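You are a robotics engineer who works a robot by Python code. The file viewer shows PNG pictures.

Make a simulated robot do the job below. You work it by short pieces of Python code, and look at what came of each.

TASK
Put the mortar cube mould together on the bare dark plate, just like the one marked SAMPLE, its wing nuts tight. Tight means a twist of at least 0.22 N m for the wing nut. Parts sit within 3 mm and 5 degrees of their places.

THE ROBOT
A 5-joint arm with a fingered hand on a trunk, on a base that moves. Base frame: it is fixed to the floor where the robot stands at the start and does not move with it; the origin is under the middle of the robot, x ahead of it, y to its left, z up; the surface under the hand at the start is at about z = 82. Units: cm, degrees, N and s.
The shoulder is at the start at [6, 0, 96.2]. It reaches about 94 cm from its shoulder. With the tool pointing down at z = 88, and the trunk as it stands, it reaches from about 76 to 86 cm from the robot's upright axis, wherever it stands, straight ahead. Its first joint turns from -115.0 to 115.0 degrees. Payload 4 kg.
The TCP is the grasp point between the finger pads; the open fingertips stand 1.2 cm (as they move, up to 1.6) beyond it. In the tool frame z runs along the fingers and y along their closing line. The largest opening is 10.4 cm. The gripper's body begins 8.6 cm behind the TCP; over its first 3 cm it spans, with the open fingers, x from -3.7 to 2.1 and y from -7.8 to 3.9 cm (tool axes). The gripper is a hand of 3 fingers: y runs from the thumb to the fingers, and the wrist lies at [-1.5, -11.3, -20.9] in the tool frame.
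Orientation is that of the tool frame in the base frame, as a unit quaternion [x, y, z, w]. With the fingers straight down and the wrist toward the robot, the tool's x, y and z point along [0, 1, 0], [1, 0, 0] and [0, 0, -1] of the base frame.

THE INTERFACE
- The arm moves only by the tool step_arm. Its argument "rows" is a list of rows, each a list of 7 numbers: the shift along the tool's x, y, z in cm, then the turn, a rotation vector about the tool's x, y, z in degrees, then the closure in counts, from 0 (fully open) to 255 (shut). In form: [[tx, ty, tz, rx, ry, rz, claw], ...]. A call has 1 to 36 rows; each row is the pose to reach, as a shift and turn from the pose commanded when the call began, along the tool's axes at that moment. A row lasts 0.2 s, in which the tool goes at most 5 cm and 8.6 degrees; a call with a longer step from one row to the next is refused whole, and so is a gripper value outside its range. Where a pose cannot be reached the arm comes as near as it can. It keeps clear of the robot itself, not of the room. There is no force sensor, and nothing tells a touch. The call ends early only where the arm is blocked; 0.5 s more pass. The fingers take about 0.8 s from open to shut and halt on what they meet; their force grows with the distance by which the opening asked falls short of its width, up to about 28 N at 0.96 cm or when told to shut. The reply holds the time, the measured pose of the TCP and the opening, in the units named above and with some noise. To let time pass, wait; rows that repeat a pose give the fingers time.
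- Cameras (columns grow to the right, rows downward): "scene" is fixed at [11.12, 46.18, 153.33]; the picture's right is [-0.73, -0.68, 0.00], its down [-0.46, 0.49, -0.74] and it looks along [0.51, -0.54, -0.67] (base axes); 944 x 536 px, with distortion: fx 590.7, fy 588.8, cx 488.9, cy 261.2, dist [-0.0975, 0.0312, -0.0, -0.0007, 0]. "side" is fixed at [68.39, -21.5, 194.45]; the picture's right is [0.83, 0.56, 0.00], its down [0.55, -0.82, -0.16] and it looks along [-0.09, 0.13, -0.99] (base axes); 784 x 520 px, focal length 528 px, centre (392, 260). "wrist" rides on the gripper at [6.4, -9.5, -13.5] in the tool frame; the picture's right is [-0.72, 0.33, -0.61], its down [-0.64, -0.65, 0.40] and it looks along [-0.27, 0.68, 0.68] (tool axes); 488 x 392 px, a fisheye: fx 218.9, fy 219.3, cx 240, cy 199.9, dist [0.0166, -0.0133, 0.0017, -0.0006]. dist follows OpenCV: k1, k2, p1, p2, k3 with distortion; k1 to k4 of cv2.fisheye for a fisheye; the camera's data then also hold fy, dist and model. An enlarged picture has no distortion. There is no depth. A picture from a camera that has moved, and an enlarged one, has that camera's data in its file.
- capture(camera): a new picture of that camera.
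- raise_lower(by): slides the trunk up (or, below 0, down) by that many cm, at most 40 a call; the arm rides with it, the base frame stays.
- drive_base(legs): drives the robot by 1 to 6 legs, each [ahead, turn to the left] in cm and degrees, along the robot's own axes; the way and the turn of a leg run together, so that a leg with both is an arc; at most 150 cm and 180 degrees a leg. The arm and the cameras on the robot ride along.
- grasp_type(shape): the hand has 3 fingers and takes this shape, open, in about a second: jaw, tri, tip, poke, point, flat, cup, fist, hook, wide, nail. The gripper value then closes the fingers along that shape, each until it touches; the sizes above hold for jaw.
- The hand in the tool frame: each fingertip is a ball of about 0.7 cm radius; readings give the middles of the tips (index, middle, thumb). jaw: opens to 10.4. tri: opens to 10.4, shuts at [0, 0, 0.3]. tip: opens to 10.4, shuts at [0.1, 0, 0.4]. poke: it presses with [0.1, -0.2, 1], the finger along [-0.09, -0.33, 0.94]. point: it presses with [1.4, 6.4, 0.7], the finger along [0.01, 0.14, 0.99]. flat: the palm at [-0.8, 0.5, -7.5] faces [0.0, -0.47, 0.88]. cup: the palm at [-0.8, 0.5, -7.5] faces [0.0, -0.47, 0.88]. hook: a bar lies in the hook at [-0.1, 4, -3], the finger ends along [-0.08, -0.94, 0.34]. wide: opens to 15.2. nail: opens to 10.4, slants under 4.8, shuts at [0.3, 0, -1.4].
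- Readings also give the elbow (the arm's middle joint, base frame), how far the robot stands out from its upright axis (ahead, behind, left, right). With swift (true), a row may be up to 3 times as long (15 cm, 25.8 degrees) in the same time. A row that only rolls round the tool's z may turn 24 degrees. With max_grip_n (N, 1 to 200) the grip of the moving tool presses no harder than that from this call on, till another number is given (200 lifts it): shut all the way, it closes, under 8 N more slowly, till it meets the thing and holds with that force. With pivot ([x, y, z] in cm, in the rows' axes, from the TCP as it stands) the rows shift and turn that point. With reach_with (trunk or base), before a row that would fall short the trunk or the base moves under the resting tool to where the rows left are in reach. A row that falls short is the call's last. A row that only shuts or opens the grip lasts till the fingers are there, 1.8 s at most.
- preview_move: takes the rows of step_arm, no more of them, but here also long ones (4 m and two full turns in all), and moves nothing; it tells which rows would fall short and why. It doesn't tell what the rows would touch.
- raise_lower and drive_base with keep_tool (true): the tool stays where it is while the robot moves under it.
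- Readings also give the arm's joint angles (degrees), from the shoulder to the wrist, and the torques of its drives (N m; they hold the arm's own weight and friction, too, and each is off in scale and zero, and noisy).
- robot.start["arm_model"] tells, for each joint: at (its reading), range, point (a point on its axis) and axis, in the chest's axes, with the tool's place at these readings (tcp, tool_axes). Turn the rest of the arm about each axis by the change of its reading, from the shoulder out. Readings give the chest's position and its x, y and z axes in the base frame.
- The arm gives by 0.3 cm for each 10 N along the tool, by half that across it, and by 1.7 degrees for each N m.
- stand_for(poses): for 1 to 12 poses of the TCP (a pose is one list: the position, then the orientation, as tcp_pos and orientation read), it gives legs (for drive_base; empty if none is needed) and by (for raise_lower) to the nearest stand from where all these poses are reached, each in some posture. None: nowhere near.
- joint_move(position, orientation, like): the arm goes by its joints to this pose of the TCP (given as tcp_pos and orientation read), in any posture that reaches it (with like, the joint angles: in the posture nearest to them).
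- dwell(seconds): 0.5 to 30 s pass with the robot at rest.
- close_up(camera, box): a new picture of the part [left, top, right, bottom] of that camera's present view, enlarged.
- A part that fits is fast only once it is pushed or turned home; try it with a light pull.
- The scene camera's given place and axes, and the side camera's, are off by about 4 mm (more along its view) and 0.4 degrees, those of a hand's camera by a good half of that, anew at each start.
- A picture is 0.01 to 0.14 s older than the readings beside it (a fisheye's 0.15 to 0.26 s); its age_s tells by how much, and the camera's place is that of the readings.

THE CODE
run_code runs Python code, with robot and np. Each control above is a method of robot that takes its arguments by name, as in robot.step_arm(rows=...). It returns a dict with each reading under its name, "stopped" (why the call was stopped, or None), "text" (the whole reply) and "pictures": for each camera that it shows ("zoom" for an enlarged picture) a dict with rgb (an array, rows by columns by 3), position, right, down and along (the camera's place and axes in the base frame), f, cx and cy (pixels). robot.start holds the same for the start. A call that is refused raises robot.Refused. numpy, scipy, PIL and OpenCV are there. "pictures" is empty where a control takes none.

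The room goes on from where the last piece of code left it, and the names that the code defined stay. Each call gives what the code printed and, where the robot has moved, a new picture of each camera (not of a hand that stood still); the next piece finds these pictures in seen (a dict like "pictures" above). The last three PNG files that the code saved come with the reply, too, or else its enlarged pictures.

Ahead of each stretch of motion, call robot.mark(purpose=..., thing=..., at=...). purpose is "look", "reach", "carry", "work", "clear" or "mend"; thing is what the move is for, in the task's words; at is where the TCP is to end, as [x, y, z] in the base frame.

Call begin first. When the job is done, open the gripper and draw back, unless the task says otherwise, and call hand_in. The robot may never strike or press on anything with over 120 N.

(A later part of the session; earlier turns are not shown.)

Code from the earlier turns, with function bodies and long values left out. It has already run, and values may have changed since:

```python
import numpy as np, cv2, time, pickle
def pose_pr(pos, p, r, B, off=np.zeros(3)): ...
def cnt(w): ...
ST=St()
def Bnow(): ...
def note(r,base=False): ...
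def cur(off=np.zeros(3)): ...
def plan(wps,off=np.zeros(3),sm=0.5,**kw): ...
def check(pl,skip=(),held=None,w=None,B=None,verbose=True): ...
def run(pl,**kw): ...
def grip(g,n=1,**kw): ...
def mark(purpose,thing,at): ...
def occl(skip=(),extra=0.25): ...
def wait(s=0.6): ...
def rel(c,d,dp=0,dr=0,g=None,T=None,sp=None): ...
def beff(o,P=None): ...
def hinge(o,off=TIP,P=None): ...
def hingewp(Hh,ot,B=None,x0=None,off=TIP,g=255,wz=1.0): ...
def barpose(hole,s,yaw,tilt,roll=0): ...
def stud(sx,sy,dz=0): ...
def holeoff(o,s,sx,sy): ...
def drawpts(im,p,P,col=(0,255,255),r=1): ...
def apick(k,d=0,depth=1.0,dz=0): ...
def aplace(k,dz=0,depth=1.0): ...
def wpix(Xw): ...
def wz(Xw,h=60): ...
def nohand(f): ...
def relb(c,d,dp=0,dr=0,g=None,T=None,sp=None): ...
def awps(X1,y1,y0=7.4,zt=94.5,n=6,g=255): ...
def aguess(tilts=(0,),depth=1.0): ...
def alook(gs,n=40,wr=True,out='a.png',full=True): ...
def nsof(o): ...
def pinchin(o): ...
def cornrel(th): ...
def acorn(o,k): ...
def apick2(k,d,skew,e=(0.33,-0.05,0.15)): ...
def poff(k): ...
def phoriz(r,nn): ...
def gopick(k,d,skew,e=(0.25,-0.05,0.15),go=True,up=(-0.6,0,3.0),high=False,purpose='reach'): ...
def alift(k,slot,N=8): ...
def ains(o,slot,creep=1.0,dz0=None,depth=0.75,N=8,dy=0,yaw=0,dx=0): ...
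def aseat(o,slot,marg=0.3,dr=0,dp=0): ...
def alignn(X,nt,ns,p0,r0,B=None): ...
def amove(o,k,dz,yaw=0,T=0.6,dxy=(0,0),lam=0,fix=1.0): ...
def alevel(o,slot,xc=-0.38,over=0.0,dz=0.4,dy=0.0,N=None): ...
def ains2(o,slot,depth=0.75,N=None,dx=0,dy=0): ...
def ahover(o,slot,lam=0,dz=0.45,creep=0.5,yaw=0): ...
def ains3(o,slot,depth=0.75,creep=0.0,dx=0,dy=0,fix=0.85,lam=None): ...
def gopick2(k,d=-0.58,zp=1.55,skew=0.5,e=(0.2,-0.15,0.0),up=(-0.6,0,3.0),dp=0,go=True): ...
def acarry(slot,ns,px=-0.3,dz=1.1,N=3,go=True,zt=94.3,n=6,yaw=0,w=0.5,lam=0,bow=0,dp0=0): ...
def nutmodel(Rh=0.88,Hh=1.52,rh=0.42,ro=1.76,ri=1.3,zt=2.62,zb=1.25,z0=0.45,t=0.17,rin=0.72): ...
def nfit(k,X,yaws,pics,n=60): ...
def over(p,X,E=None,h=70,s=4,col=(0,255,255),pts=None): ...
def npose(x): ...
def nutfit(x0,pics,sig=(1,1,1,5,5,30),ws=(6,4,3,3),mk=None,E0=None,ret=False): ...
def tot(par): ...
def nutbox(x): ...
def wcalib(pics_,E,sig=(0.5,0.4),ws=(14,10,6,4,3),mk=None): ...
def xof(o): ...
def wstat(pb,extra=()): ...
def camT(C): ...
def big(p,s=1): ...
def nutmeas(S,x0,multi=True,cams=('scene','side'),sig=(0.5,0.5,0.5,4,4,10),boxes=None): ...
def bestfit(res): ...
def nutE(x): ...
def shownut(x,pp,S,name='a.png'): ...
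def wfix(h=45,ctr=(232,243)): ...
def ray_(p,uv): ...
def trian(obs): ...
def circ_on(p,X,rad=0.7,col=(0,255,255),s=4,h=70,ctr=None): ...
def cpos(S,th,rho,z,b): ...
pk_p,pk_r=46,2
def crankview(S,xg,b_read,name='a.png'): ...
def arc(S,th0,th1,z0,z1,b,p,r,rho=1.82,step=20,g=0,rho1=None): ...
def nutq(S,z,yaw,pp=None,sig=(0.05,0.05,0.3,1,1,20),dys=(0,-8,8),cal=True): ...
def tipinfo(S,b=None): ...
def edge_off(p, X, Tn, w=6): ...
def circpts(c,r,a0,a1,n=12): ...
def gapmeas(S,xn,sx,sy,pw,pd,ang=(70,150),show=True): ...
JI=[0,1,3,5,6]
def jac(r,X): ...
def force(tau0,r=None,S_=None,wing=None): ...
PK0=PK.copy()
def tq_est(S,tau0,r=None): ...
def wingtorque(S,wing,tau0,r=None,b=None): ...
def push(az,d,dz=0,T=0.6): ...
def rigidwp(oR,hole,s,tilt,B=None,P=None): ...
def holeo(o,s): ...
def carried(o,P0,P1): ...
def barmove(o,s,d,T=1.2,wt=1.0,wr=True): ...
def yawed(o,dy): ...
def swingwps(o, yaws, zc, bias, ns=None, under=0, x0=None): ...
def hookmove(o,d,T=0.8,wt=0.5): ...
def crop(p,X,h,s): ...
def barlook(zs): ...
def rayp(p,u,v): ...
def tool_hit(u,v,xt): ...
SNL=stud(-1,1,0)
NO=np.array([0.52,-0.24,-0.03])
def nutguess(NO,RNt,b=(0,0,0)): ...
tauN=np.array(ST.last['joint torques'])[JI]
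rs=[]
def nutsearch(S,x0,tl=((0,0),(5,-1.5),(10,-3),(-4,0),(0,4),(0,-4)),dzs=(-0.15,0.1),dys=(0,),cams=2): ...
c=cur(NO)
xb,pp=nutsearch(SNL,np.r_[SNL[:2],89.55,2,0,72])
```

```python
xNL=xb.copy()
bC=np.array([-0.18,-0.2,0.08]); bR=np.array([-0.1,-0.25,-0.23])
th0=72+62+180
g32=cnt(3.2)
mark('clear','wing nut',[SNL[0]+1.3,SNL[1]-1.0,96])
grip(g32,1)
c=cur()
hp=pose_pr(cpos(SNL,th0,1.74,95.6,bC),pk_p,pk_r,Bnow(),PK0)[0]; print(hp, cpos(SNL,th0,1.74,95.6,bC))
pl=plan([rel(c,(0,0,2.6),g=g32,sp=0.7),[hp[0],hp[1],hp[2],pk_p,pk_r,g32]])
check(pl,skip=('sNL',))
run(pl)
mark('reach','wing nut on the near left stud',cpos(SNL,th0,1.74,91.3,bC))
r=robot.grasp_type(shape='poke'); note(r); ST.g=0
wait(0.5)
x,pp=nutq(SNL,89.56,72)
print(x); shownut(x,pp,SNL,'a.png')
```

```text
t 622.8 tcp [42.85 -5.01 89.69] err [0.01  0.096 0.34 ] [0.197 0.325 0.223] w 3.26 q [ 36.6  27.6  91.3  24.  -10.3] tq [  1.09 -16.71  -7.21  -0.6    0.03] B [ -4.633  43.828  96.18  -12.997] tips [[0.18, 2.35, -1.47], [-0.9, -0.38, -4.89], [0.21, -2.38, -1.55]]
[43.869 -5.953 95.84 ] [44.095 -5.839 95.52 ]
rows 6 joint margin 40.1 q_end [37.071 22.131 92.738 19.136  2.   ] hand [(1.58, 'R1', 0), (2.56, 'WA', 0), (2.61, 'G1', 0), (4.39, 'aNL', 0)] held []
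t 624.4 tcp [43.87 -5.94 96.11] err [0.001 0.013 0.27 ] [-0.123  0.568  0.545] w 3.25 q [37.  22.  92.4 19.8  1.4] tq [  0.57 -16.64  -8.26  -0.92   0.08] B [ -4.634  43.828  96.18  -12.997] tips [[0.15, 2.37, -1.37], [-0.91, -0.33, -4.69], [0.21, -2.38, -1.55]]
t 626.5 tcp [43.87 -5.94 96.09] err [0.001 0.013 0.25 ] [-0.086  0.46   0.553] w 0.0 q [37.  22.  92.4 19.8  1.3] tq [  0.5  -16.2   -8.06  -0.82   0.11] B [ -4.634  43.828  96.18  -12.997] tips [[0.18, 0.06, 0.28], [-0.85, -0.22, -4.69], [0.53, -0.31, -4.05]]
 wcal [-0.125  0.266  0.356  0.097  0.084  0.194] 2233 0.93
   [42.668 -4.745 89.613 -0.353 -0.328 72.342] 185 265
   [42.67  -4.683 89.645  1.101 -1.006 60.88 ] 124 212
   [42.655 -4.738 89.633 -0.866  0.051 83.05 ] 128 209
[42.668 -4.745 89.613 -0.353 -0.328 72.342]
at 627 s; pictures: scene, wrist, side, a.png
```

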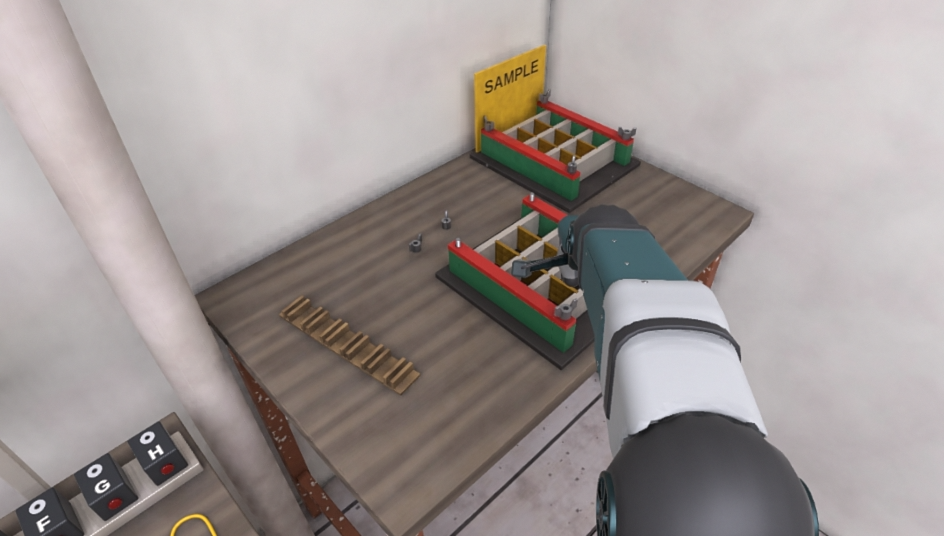

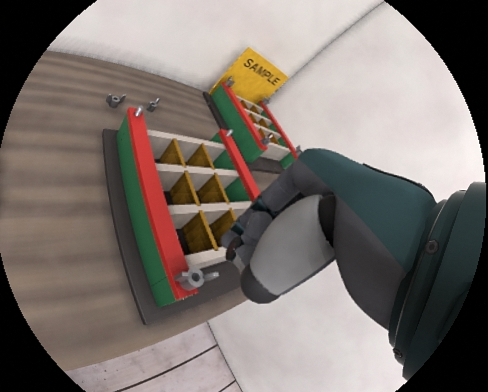

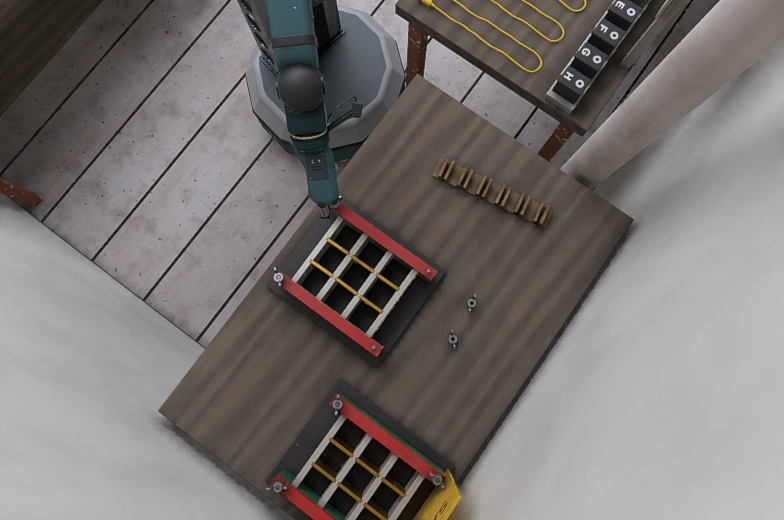

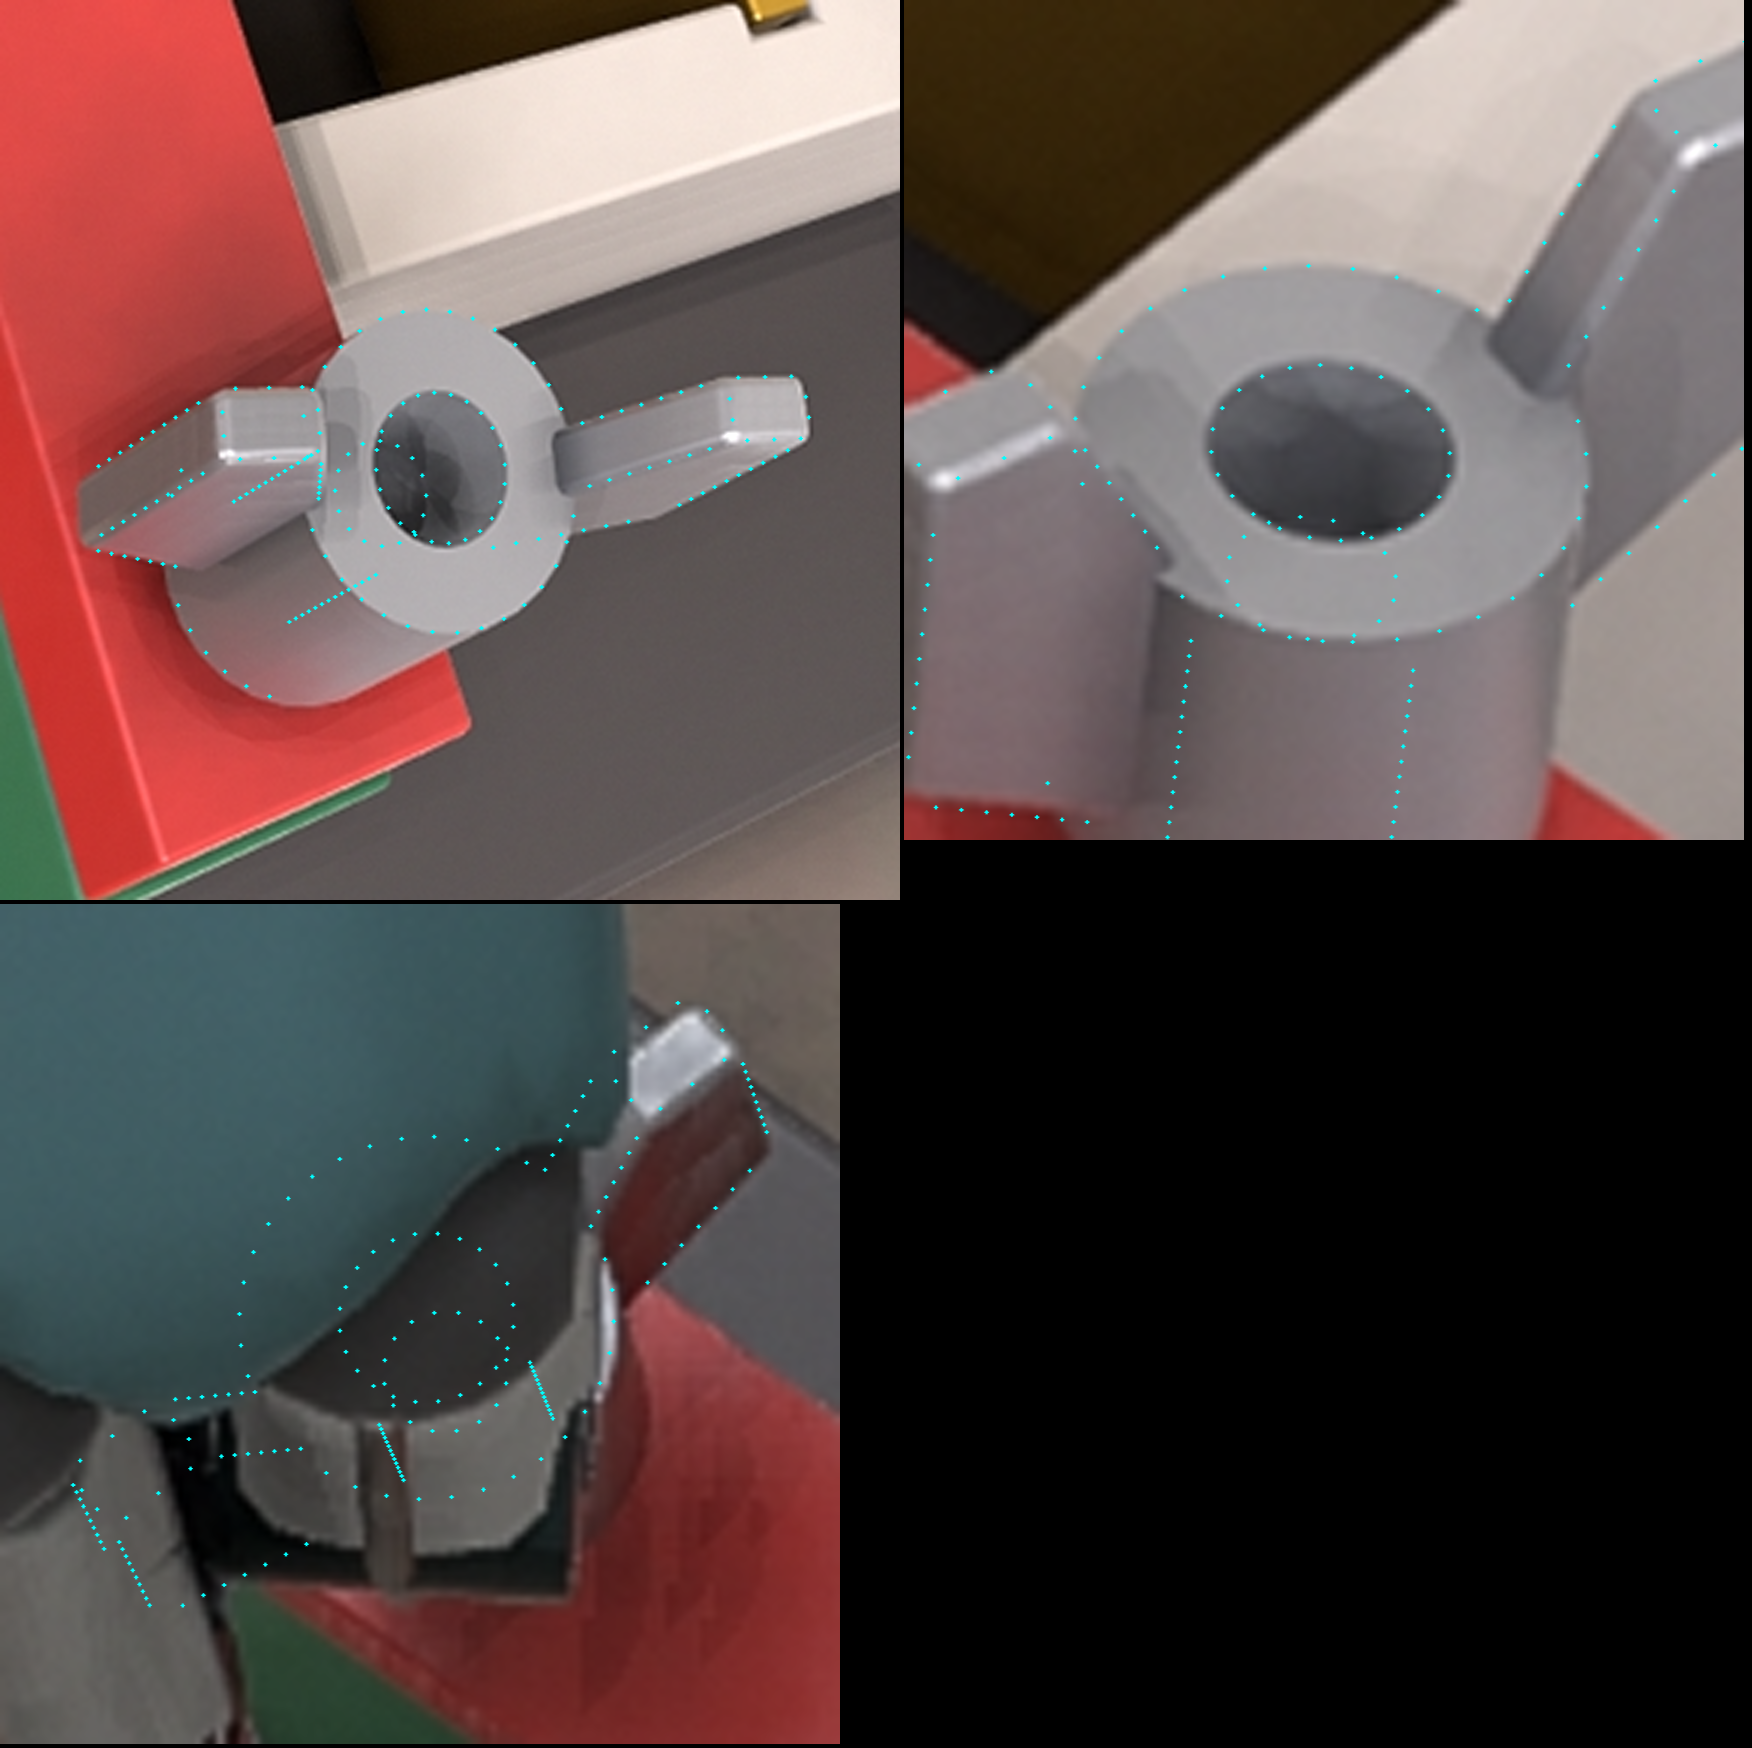

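```python
PK=PK0.copy()
p0=cpos(SNL,th0,1.80,91.3,bC)
pl=plan([[p0[0],p0[1],p0[2],pk_p,pk_r,0,0.6]],off=PK0)
check(pl,skip=('sNL',))
run(pl); wait(0.5)
tau0=np.array(ST.last['joint torques'])[JI]; print(tau0)
xg=np.r_[SNL[:2],89.56,0,0,72.3]
crankview(SNL,xg,bR)
```

```text
rows 5 joint margin 40.3 q_end [37.066 24.939 95.938 13.128  2.   ] hand [(2.02, 'R1', 4), (2.56, 'G1', 4), (3.31, 'aNL', 4), (3.58, 'WA', 4)] held []
t 627.9 tcp [43.97 -5.92 91.93] err [0.06  0.077 0.39 ] [-0.086  0.46   0.549] w 0.0 q [37.  24.7 95.5 13.9  1.3] tq [  0.1  -16.77  -7.5   -0.89   0.12] B [ -4.634  43.828  96.181 -12.997] tips [[0.2, -0.17, 0.17], [-0.92, -0.37, -4.74], [0.53, -0.31, -4.05]]
t 628.4 tcp [43.96 -5.91 91.94] err [0.05  0.087 0.4  ] [-0.086  0.46   0.549] w 0.0 q [37.  24.7 95.6 13.9  1.3] tq [  0.26 -17.02  -7.89  -0.81   0.11] B [ -4.635  43.828  96.181 -12.997] tips [[0.2, -0.17, 0.17], [-0.92, -0.37, -4.74], [0.53, -0.31, -4.05]]
[  0.26 -17.02  -7.89  -0.81   0.11]
tip rho 1.67 th 317 z 91.52
at 628 s; pictures: scene, wrist, side, a.png
```

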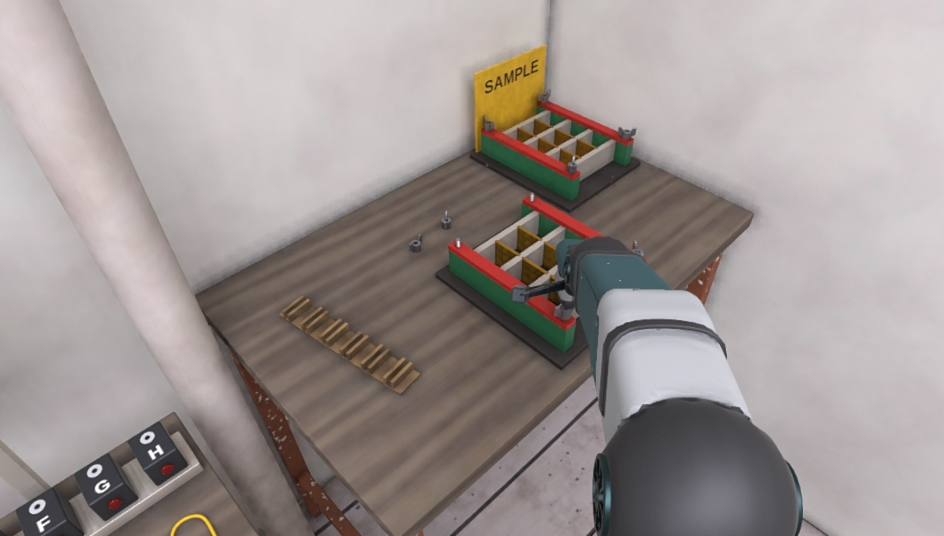

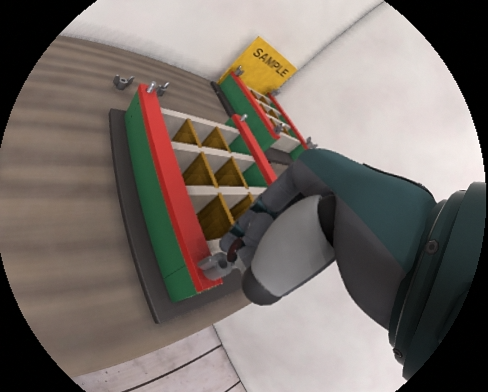

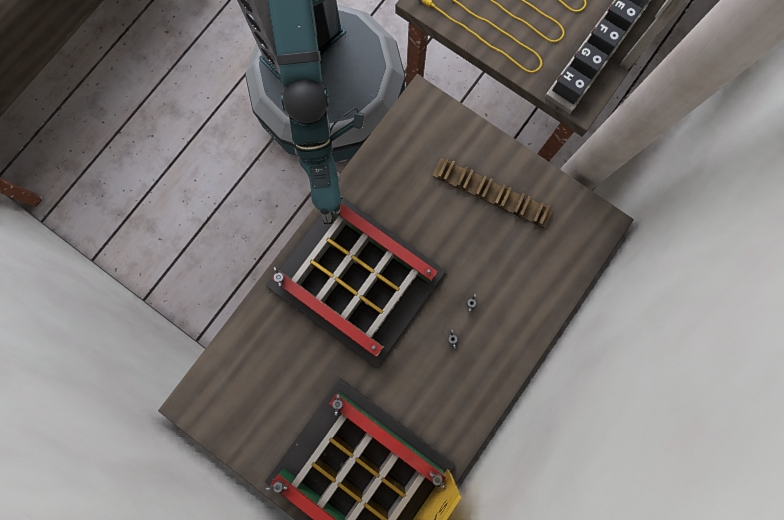

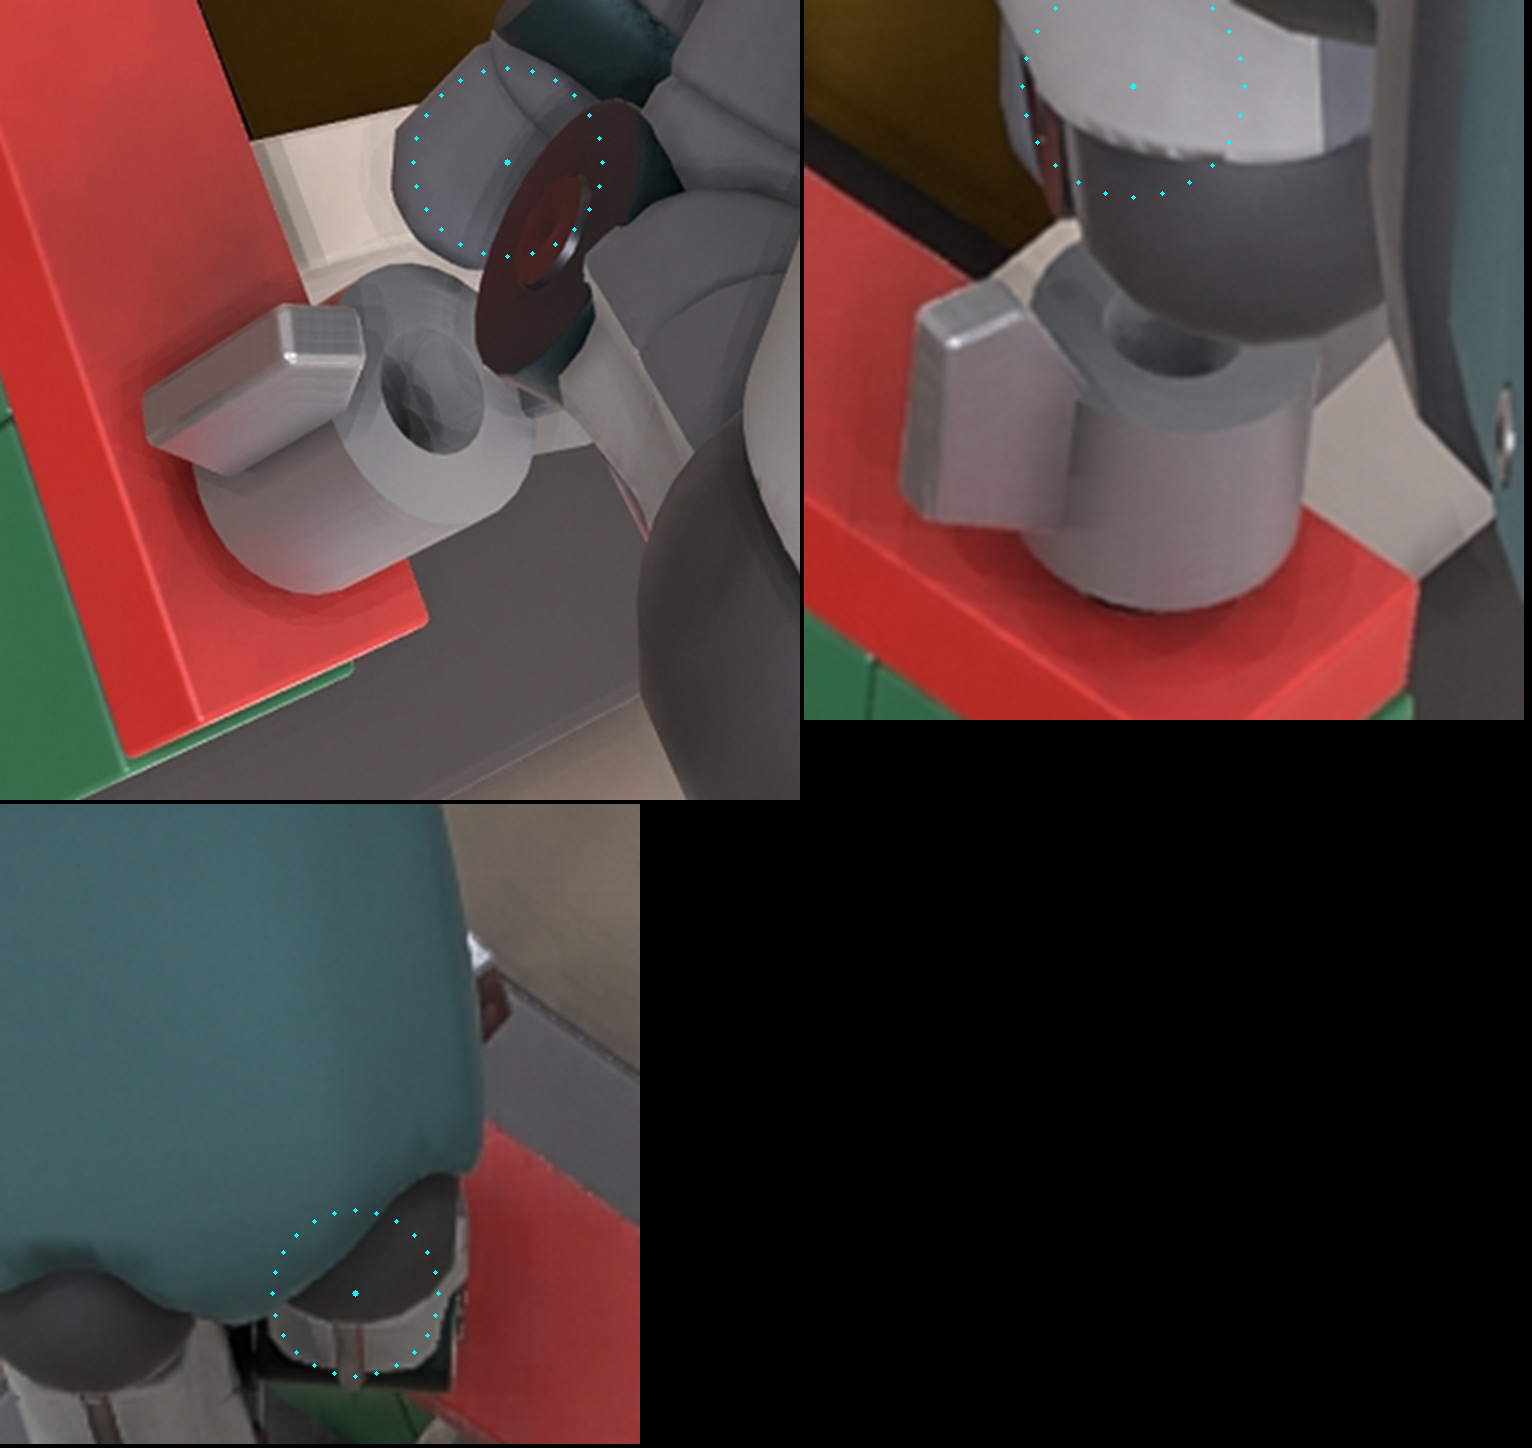

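```python
mark('work','wing nut on the near left stud',cpos(SNL,th0-700,1.74,91.07,bC))
def zfor(turned): return 91.28-0.125*max(turned,0)/360
TH=th0
pl=arc(SNL,TH,TH-700,91.28,zfor(670),bC,pk_p,pk_r,1.76,step=20)
print(len(pl))
run(pl); TH-=700
tipinfo(SNL); force(tau0,S_=SNL)
x,pp=nutq(SNL,89.33,(TH-25)%180)
shownut(x,pp[:2],SNL-[0,0,0.3],'a.png')
```

```text
35
t 635.8 tcp [44.3  -5.3  91.53] err [0.057 0.175 0.243] [-0.071  0.371  0.393] w 0.0 q [36.5 24.5 96.4 13.3  1.4] tq [  2.54 -16.75  -8.28  -0.96  -0.03] B [ -4.635  43.828  96.181 -12.997] tips [[0.31, -0.34, 0.15], [-0.92, -0.37, -4.74], [0.59, -0.38, -4.09]]
tip rho 1.57 th 348 z 91.11 defl [ 0.07 -0.34 -0.18]
F [-2.1 -3.1 -0.1] res [-0.07  0.25 -0.11  0.02 -0.01] Ft 3.5 Fr -1.5  T~0.054
 wcal [-0.219  0.252  0.3    0.098  0.102  0.165] 1735 0.92
   [ 42.655  -4.781  89.257   1.236   0.152 125.742] 43 53
   [ 42.655  -4.777  89.261   1.194   0.046 125.557] 43 54
   [ 42.661  -4.845  89.174   1.413  -0.091 136.601] 58 70
at 636 s; pictures: scene, wrist, side, a.png
```

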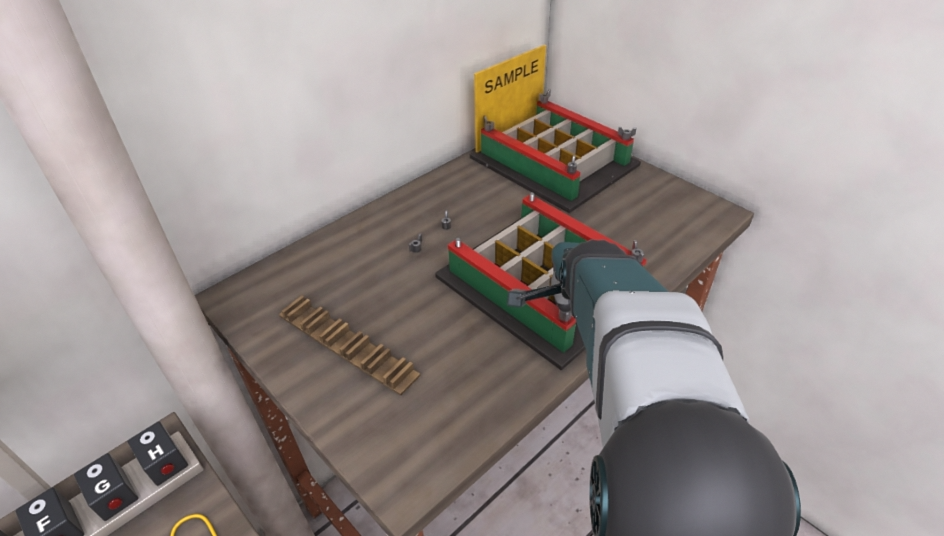

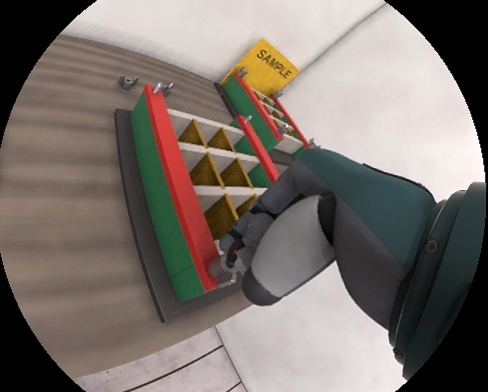

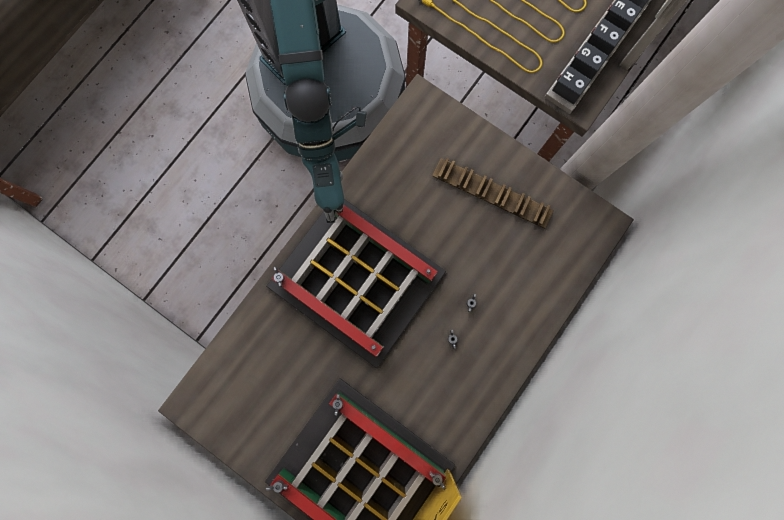

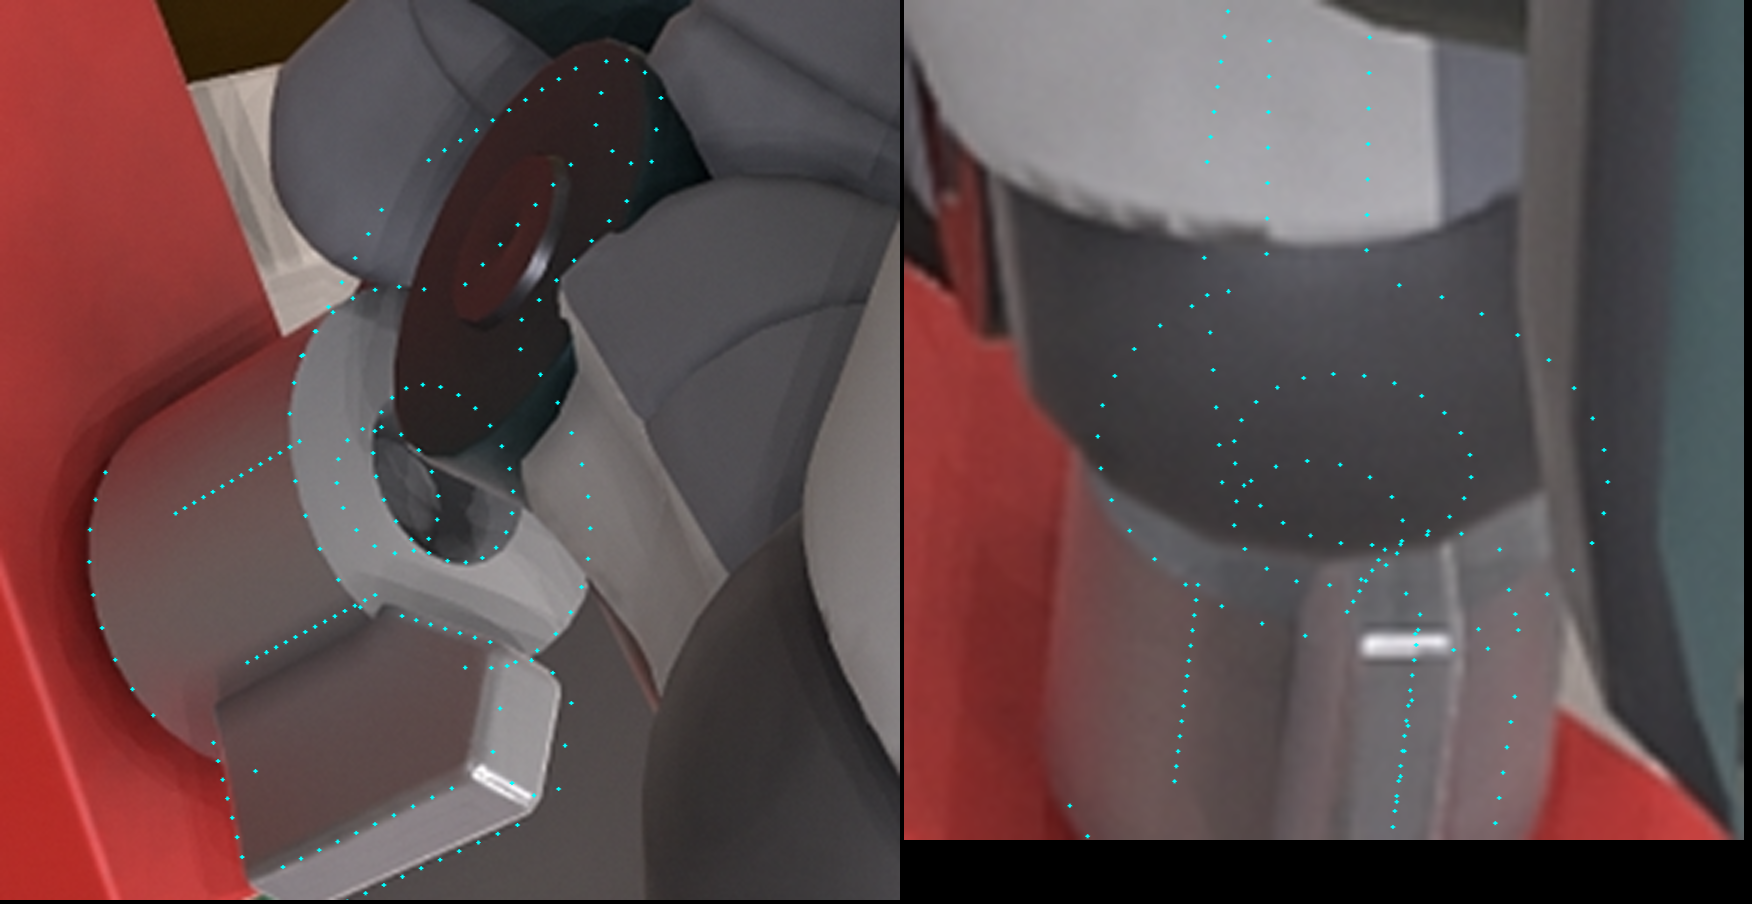

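```python
pl=arc(SNL,TH,TH-720,zfor(670),zfor(1390),bC,pk_p,pk_r,1.78,step=20)
run(pl); TH-=720
tipinfo(SNL); force(tau0,S_=SNL)
res,pp=nutmeas(SNL-[0,0,0.3],np.r_[SNL[:2],89.09,0,0,132],sig=(0.05,0.05,0.15,1,1,8))
res.sort(key=lambda r:-r[1])
for r_ in res[:4]: print(np.round(r_[0],3),round(r_[1],1),r_[2])
shownut(res[0][0],pp[:2],SNL-[0,0,0.7],'a.png')
```

```text
t 643.8 tcp [44.11 -5.25 91.4 ] err [-0.151  0.234  0.363] [0.102 0.563 0.494] w 0.0 q [36.5 24.7 96.4 13.3  1.4] tq [  1.07 -16.42  -8.59  -1.1    0.09] B [ -4.635  43.828  96.181 -12.997] tips [[0.14, 0.32, 0.4], [-0.92, -0.37, -4.74], [0.58, -0.34, -4.12]]
tip rho 1.89 th 331 z 90.82 defl [-0.1   0.32  0.07]
F [ 0.4 -2.3 -0.4] res [ 0.01  0.45 -0.2   0.04  0.  ] Ft 1.8 Fr 1.5  T~0.034
 wcal [0.088 0.182 0.396 0.158 0.128 0.05 ] 1770 0.92
[ 42.643  -4.786  89.016   0.902   0.658 139.571] 60.1 78
[ 42.718  -4.907  88.809   2.964   0.196 132.318] 52.1 79
[ 42.676  -4.772  89.042   0.146  -0.74  128.612] 48.8 68
[ 42.829  -4.926  88.812   1.925  -4.224 131.779] 47.7 77
at 644 s; pictures: scene, wrist, side, a.png
```

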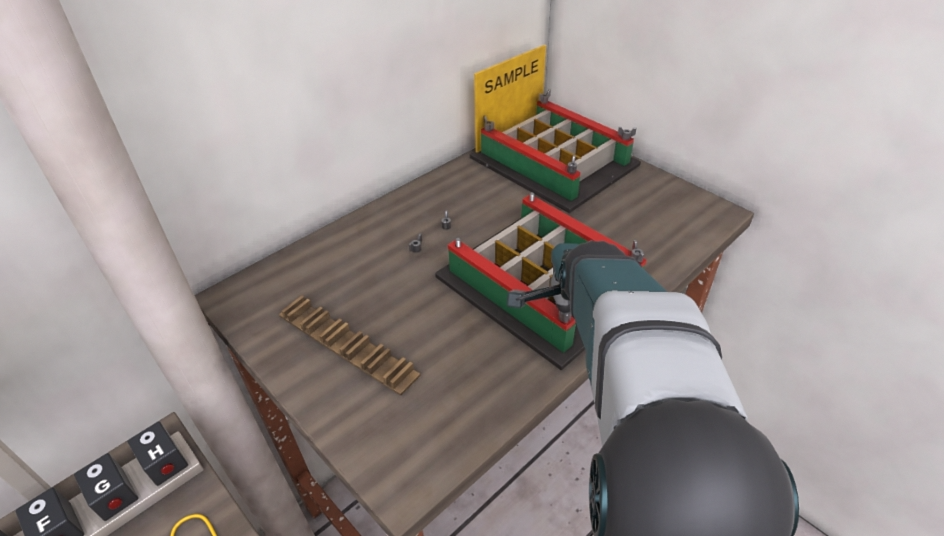

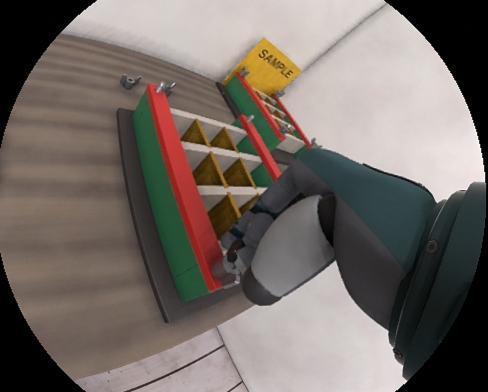

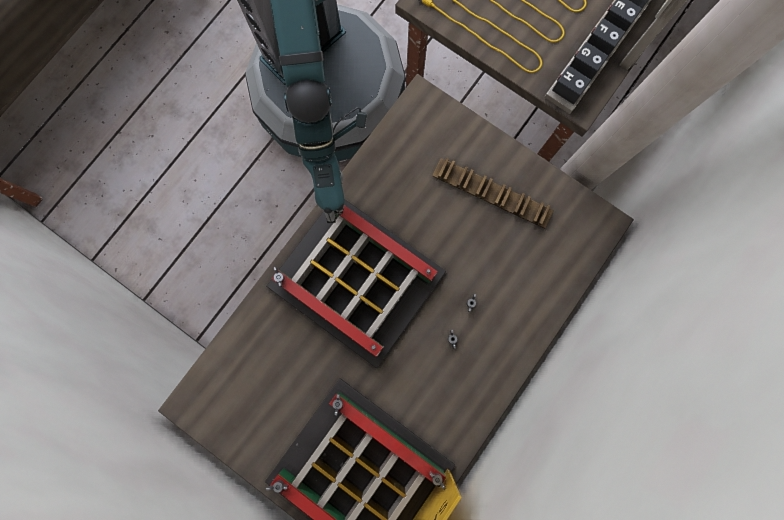

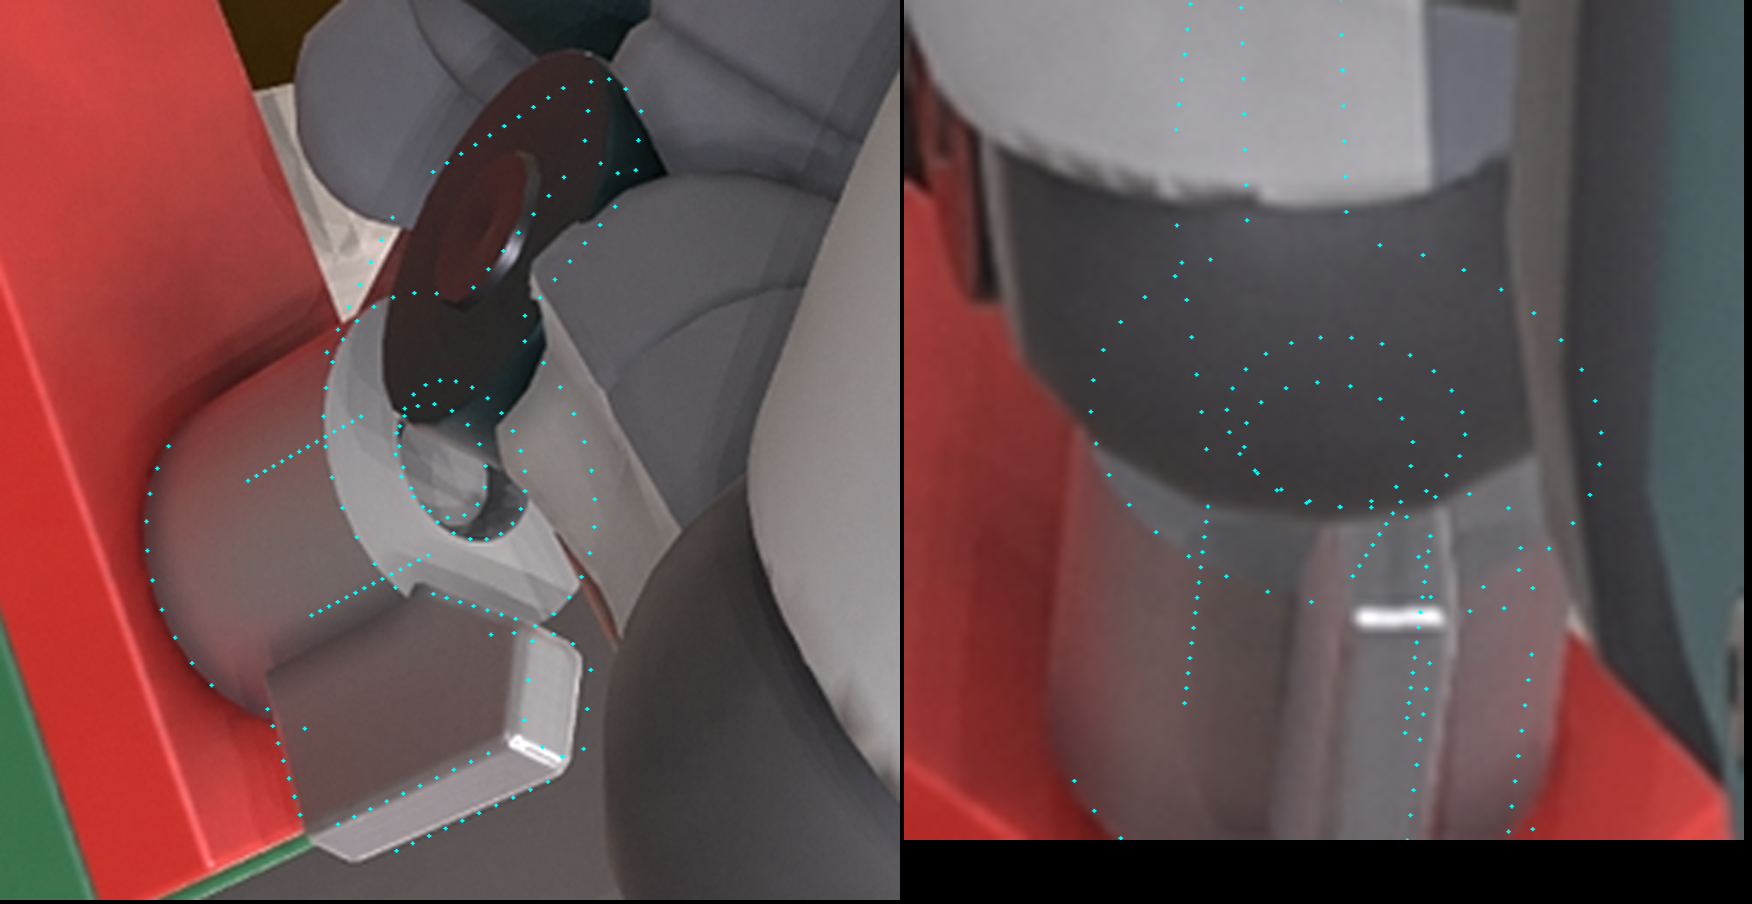

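```python
pl=arc(SNL,TH,TH-120,90.8,90.74,bC,pk_p,pk_r,1.78,step=15,rho1=1.70)
run(pl); TH-=120
def nutyaw(S,z,yaws,show=True):
    res,pp=nutmeas(S-[0,0,0.3],np.r_[S[:2],z,0,0,yaws[0]],multi=False,sig=(0.03,0.03,0.1,0.5,0.5,8))
    rs=[]
    mk=occl()
    for y in yaws:
        for m in (mk,None):
            try: rs.append(nutfit(np.r_[S[0]-0.02,S[1]+0.01,z,0,0,y],pp,sig=(0.03,0.03,0.08,0.5,0.5,8),mk=m,ret=True))
            except Exception as e: pass
    rs.sort(key=lambda r:-r[1])
    for r_ in rs[:4]: print('  ',np.round(r_[0],3),round(r_[1],1),r_[2])
    if show: shownut(rs[0][0],pp[:2],S-[0,0,0.7],'a.png')
    return rs[0][0],pp
print(TH%360); tipinfo(SNL); force(tau0,S_=SNL)
x,pp=nutyaw(SNL,89.04,[5,15,25,35])
wingtorque(SNL,x[5]+180,tau0)
```

```text
t 645.8 tcp [41.18 -5.69 91.3 ] err [-0.067 -0.044  0.32 ] [-0.012  0.47   0.397] w 0.0 q [ 38.7  22.1 100.6  11.6   1.3] tq [  0.22 -15.87  -6.21   0.16  -0.01] B [ -4.635  43.828  96.182 -12.997] tips [[0.14, 0.32, 0.4], [-0.92, -0.37, -4.74], [0.58, -0.34, -4.12]]
214
tip rho 1.87 th 227 z 90.73 defl [-0.1   0.32  0.07]
F [-3.   3.1 -0.8] res [-0.24  0.41 -0.2   0.03 -0.04] Ft 4.3 Fr -0.2  T~0.080
 wcal [-0.129  0.338  0.349  0.135 -0.008  0.148] 2105 0.91
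   [42.654 -4.777 89.054 -0.48   0.943 25.446] 241.4 367
   [42.658 -4.775 89.053 -0.426  0.805 25.41 ] 236.6 365
   [42.668 -4.752 89.043  0.439  0.485 13.924] 199.5 344
   [42.643 -4.768 89.046 -0.047  1.324  7.018] 197.1 344
F [-3.   3.1 -0.8] Fn 4.0 Fu 1.4 u 1.74 back 0.68 z 90.73  T 0.073 res [-0.24  0.41 -0.2   0.03 -0.04]
at 646 s; pictures: scene, wrist, side, a.png
```

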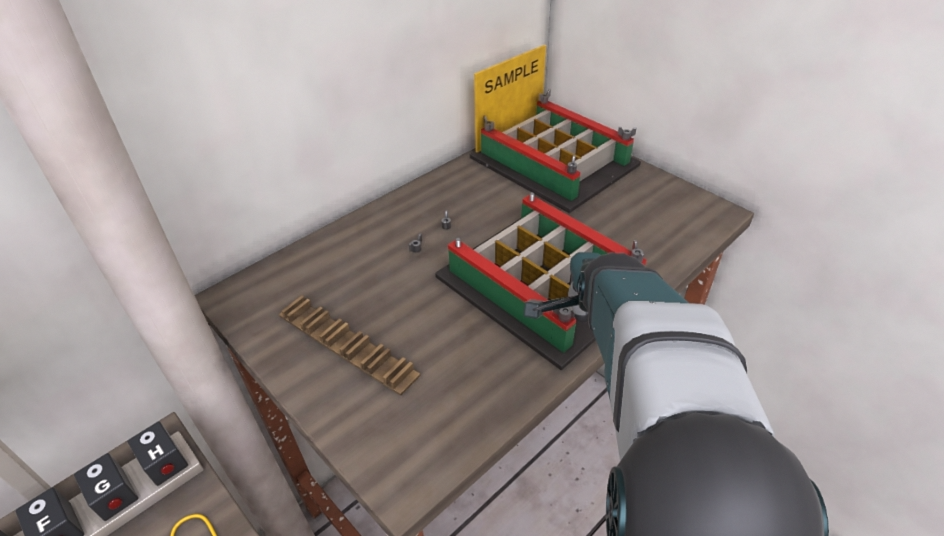

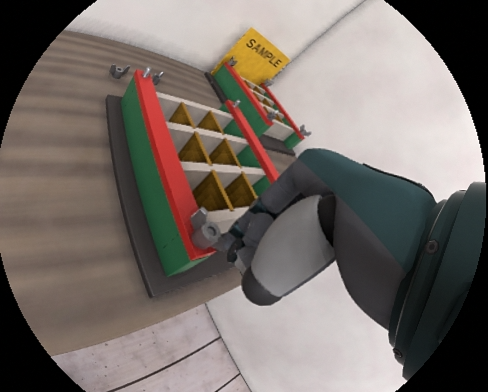

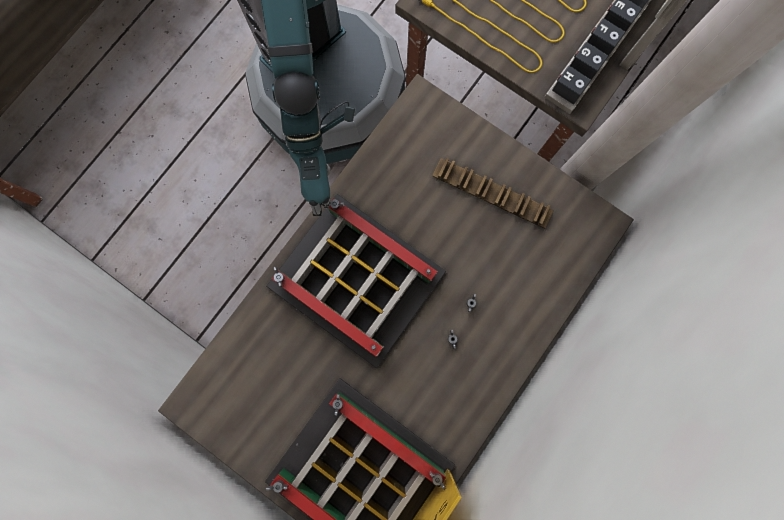

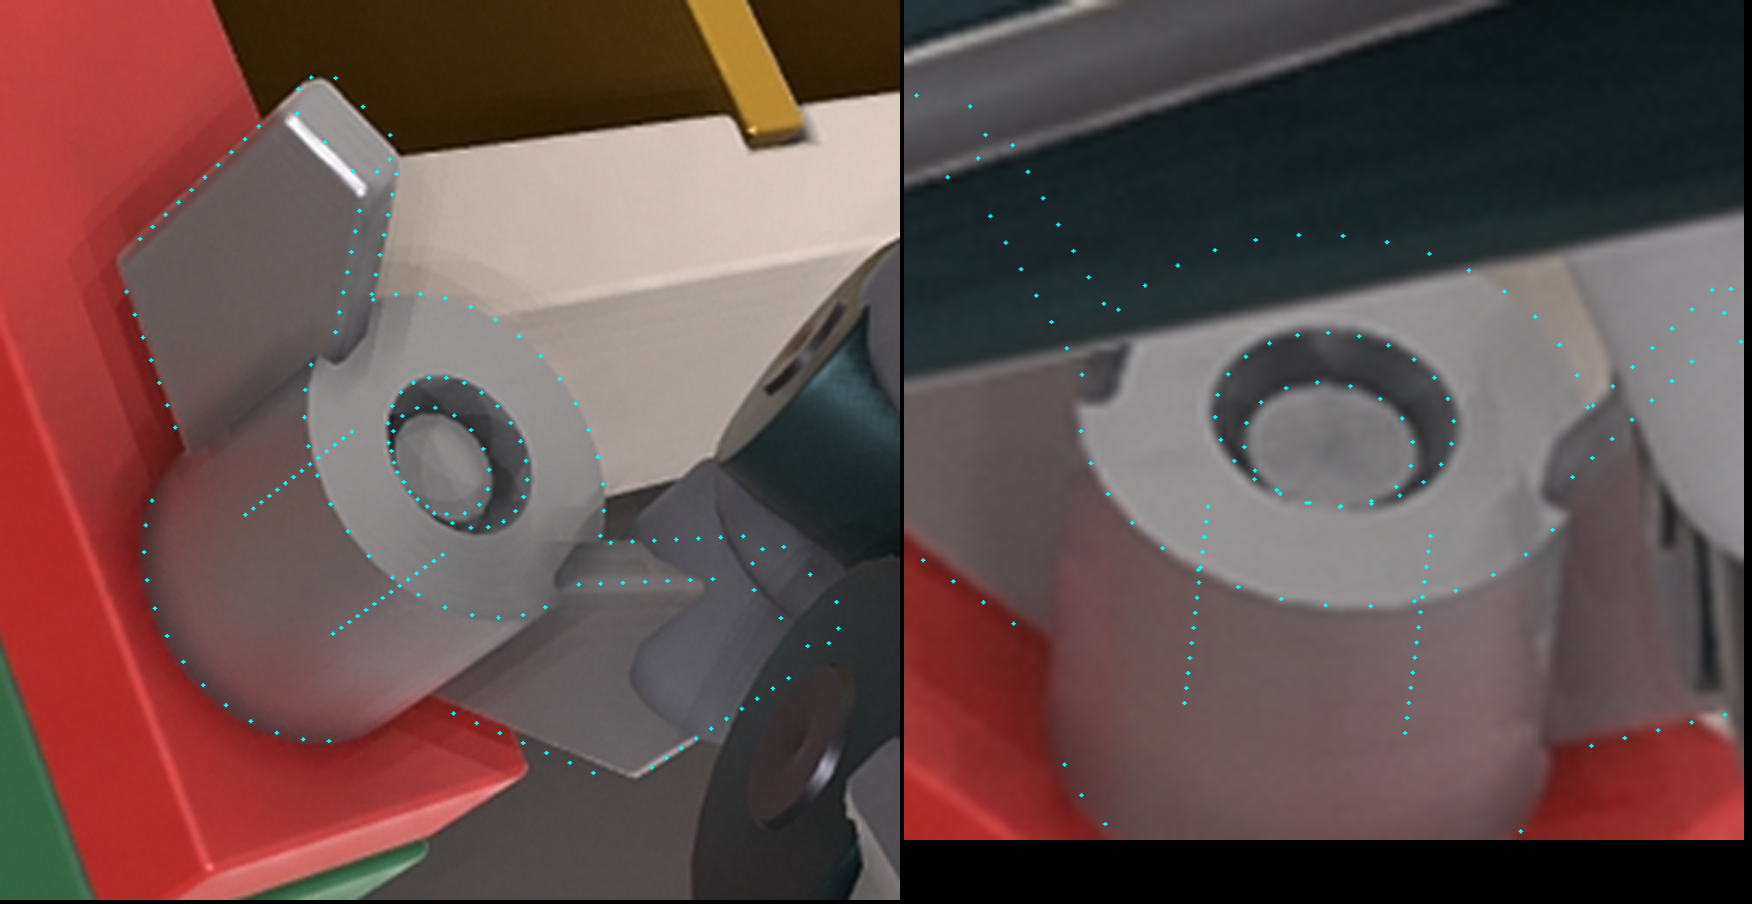

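```python
c=cur(PK0)
def pushpath(segs,T=0.5):
    c=cur(PK0); d=np.zeros(3); wps=[]
    for az,dd in segs:
        d=d+dd*np.array([np.cos(np.radians(az)),np.sin(np.radians(az)),0])
        wps.append(relb(c,tuple(d),g=0,T=T))
    run(plan(wps,off=PK0))
pushpath([(105,0.55),(92,0.55)],0.4)
tipinfo(SNL)
x,pp=nutyaw(SNL,89.04,[0,-8,8,15])
wingtorque(SNL,x[5]+180,tau0)
```

```text
t 647.8 tcp [40.93 -4.99 91.31] err [-0.157 -0.423  0.33 ] [-0.143  0.453  0.25 ] w 0.0 q [ 38.4  20.8 102.5  10.8   1.4] tq [ -3.69 -15.26  -5.12   0.71   0.2 ] B [ -4.635  43.827  96.182 -12.997] tips [[0.1, 0.5, 0.43], [-0.92, -0.37, -4.74], [0.58, -0.34, -4.12]]
tip rho 1.67 th 210 z 90.73 defl [-0.14  0.5   0.1 ]
 wcal [-0.112  0.302  0.37   0.148 -0.154  0.17 ] 2074 0.91
   [42.665 -4.768 89.044 -0.062  0.574  6.11 ] 242.3 373
   [42.668 -4.769 89.042 -0.017  0.433  6.282] 242.0 372
   [42.664 -4.746 89.033  0.748  0.228 12.327] 198.9 358
   [42.682 -4.744 89.046  0.597 -0.439 -9.06 ] 184.3 325
F [ 0.6  8.8 -1.5] Fn 8.7 Fu -1.6 u 1.53 back 0.67 z 90.73  T 0.130 res [-0.12  0.5  -0.24  0.04 -0.02]
at 648 s; pictures: scene, wrist, side, a.png
```

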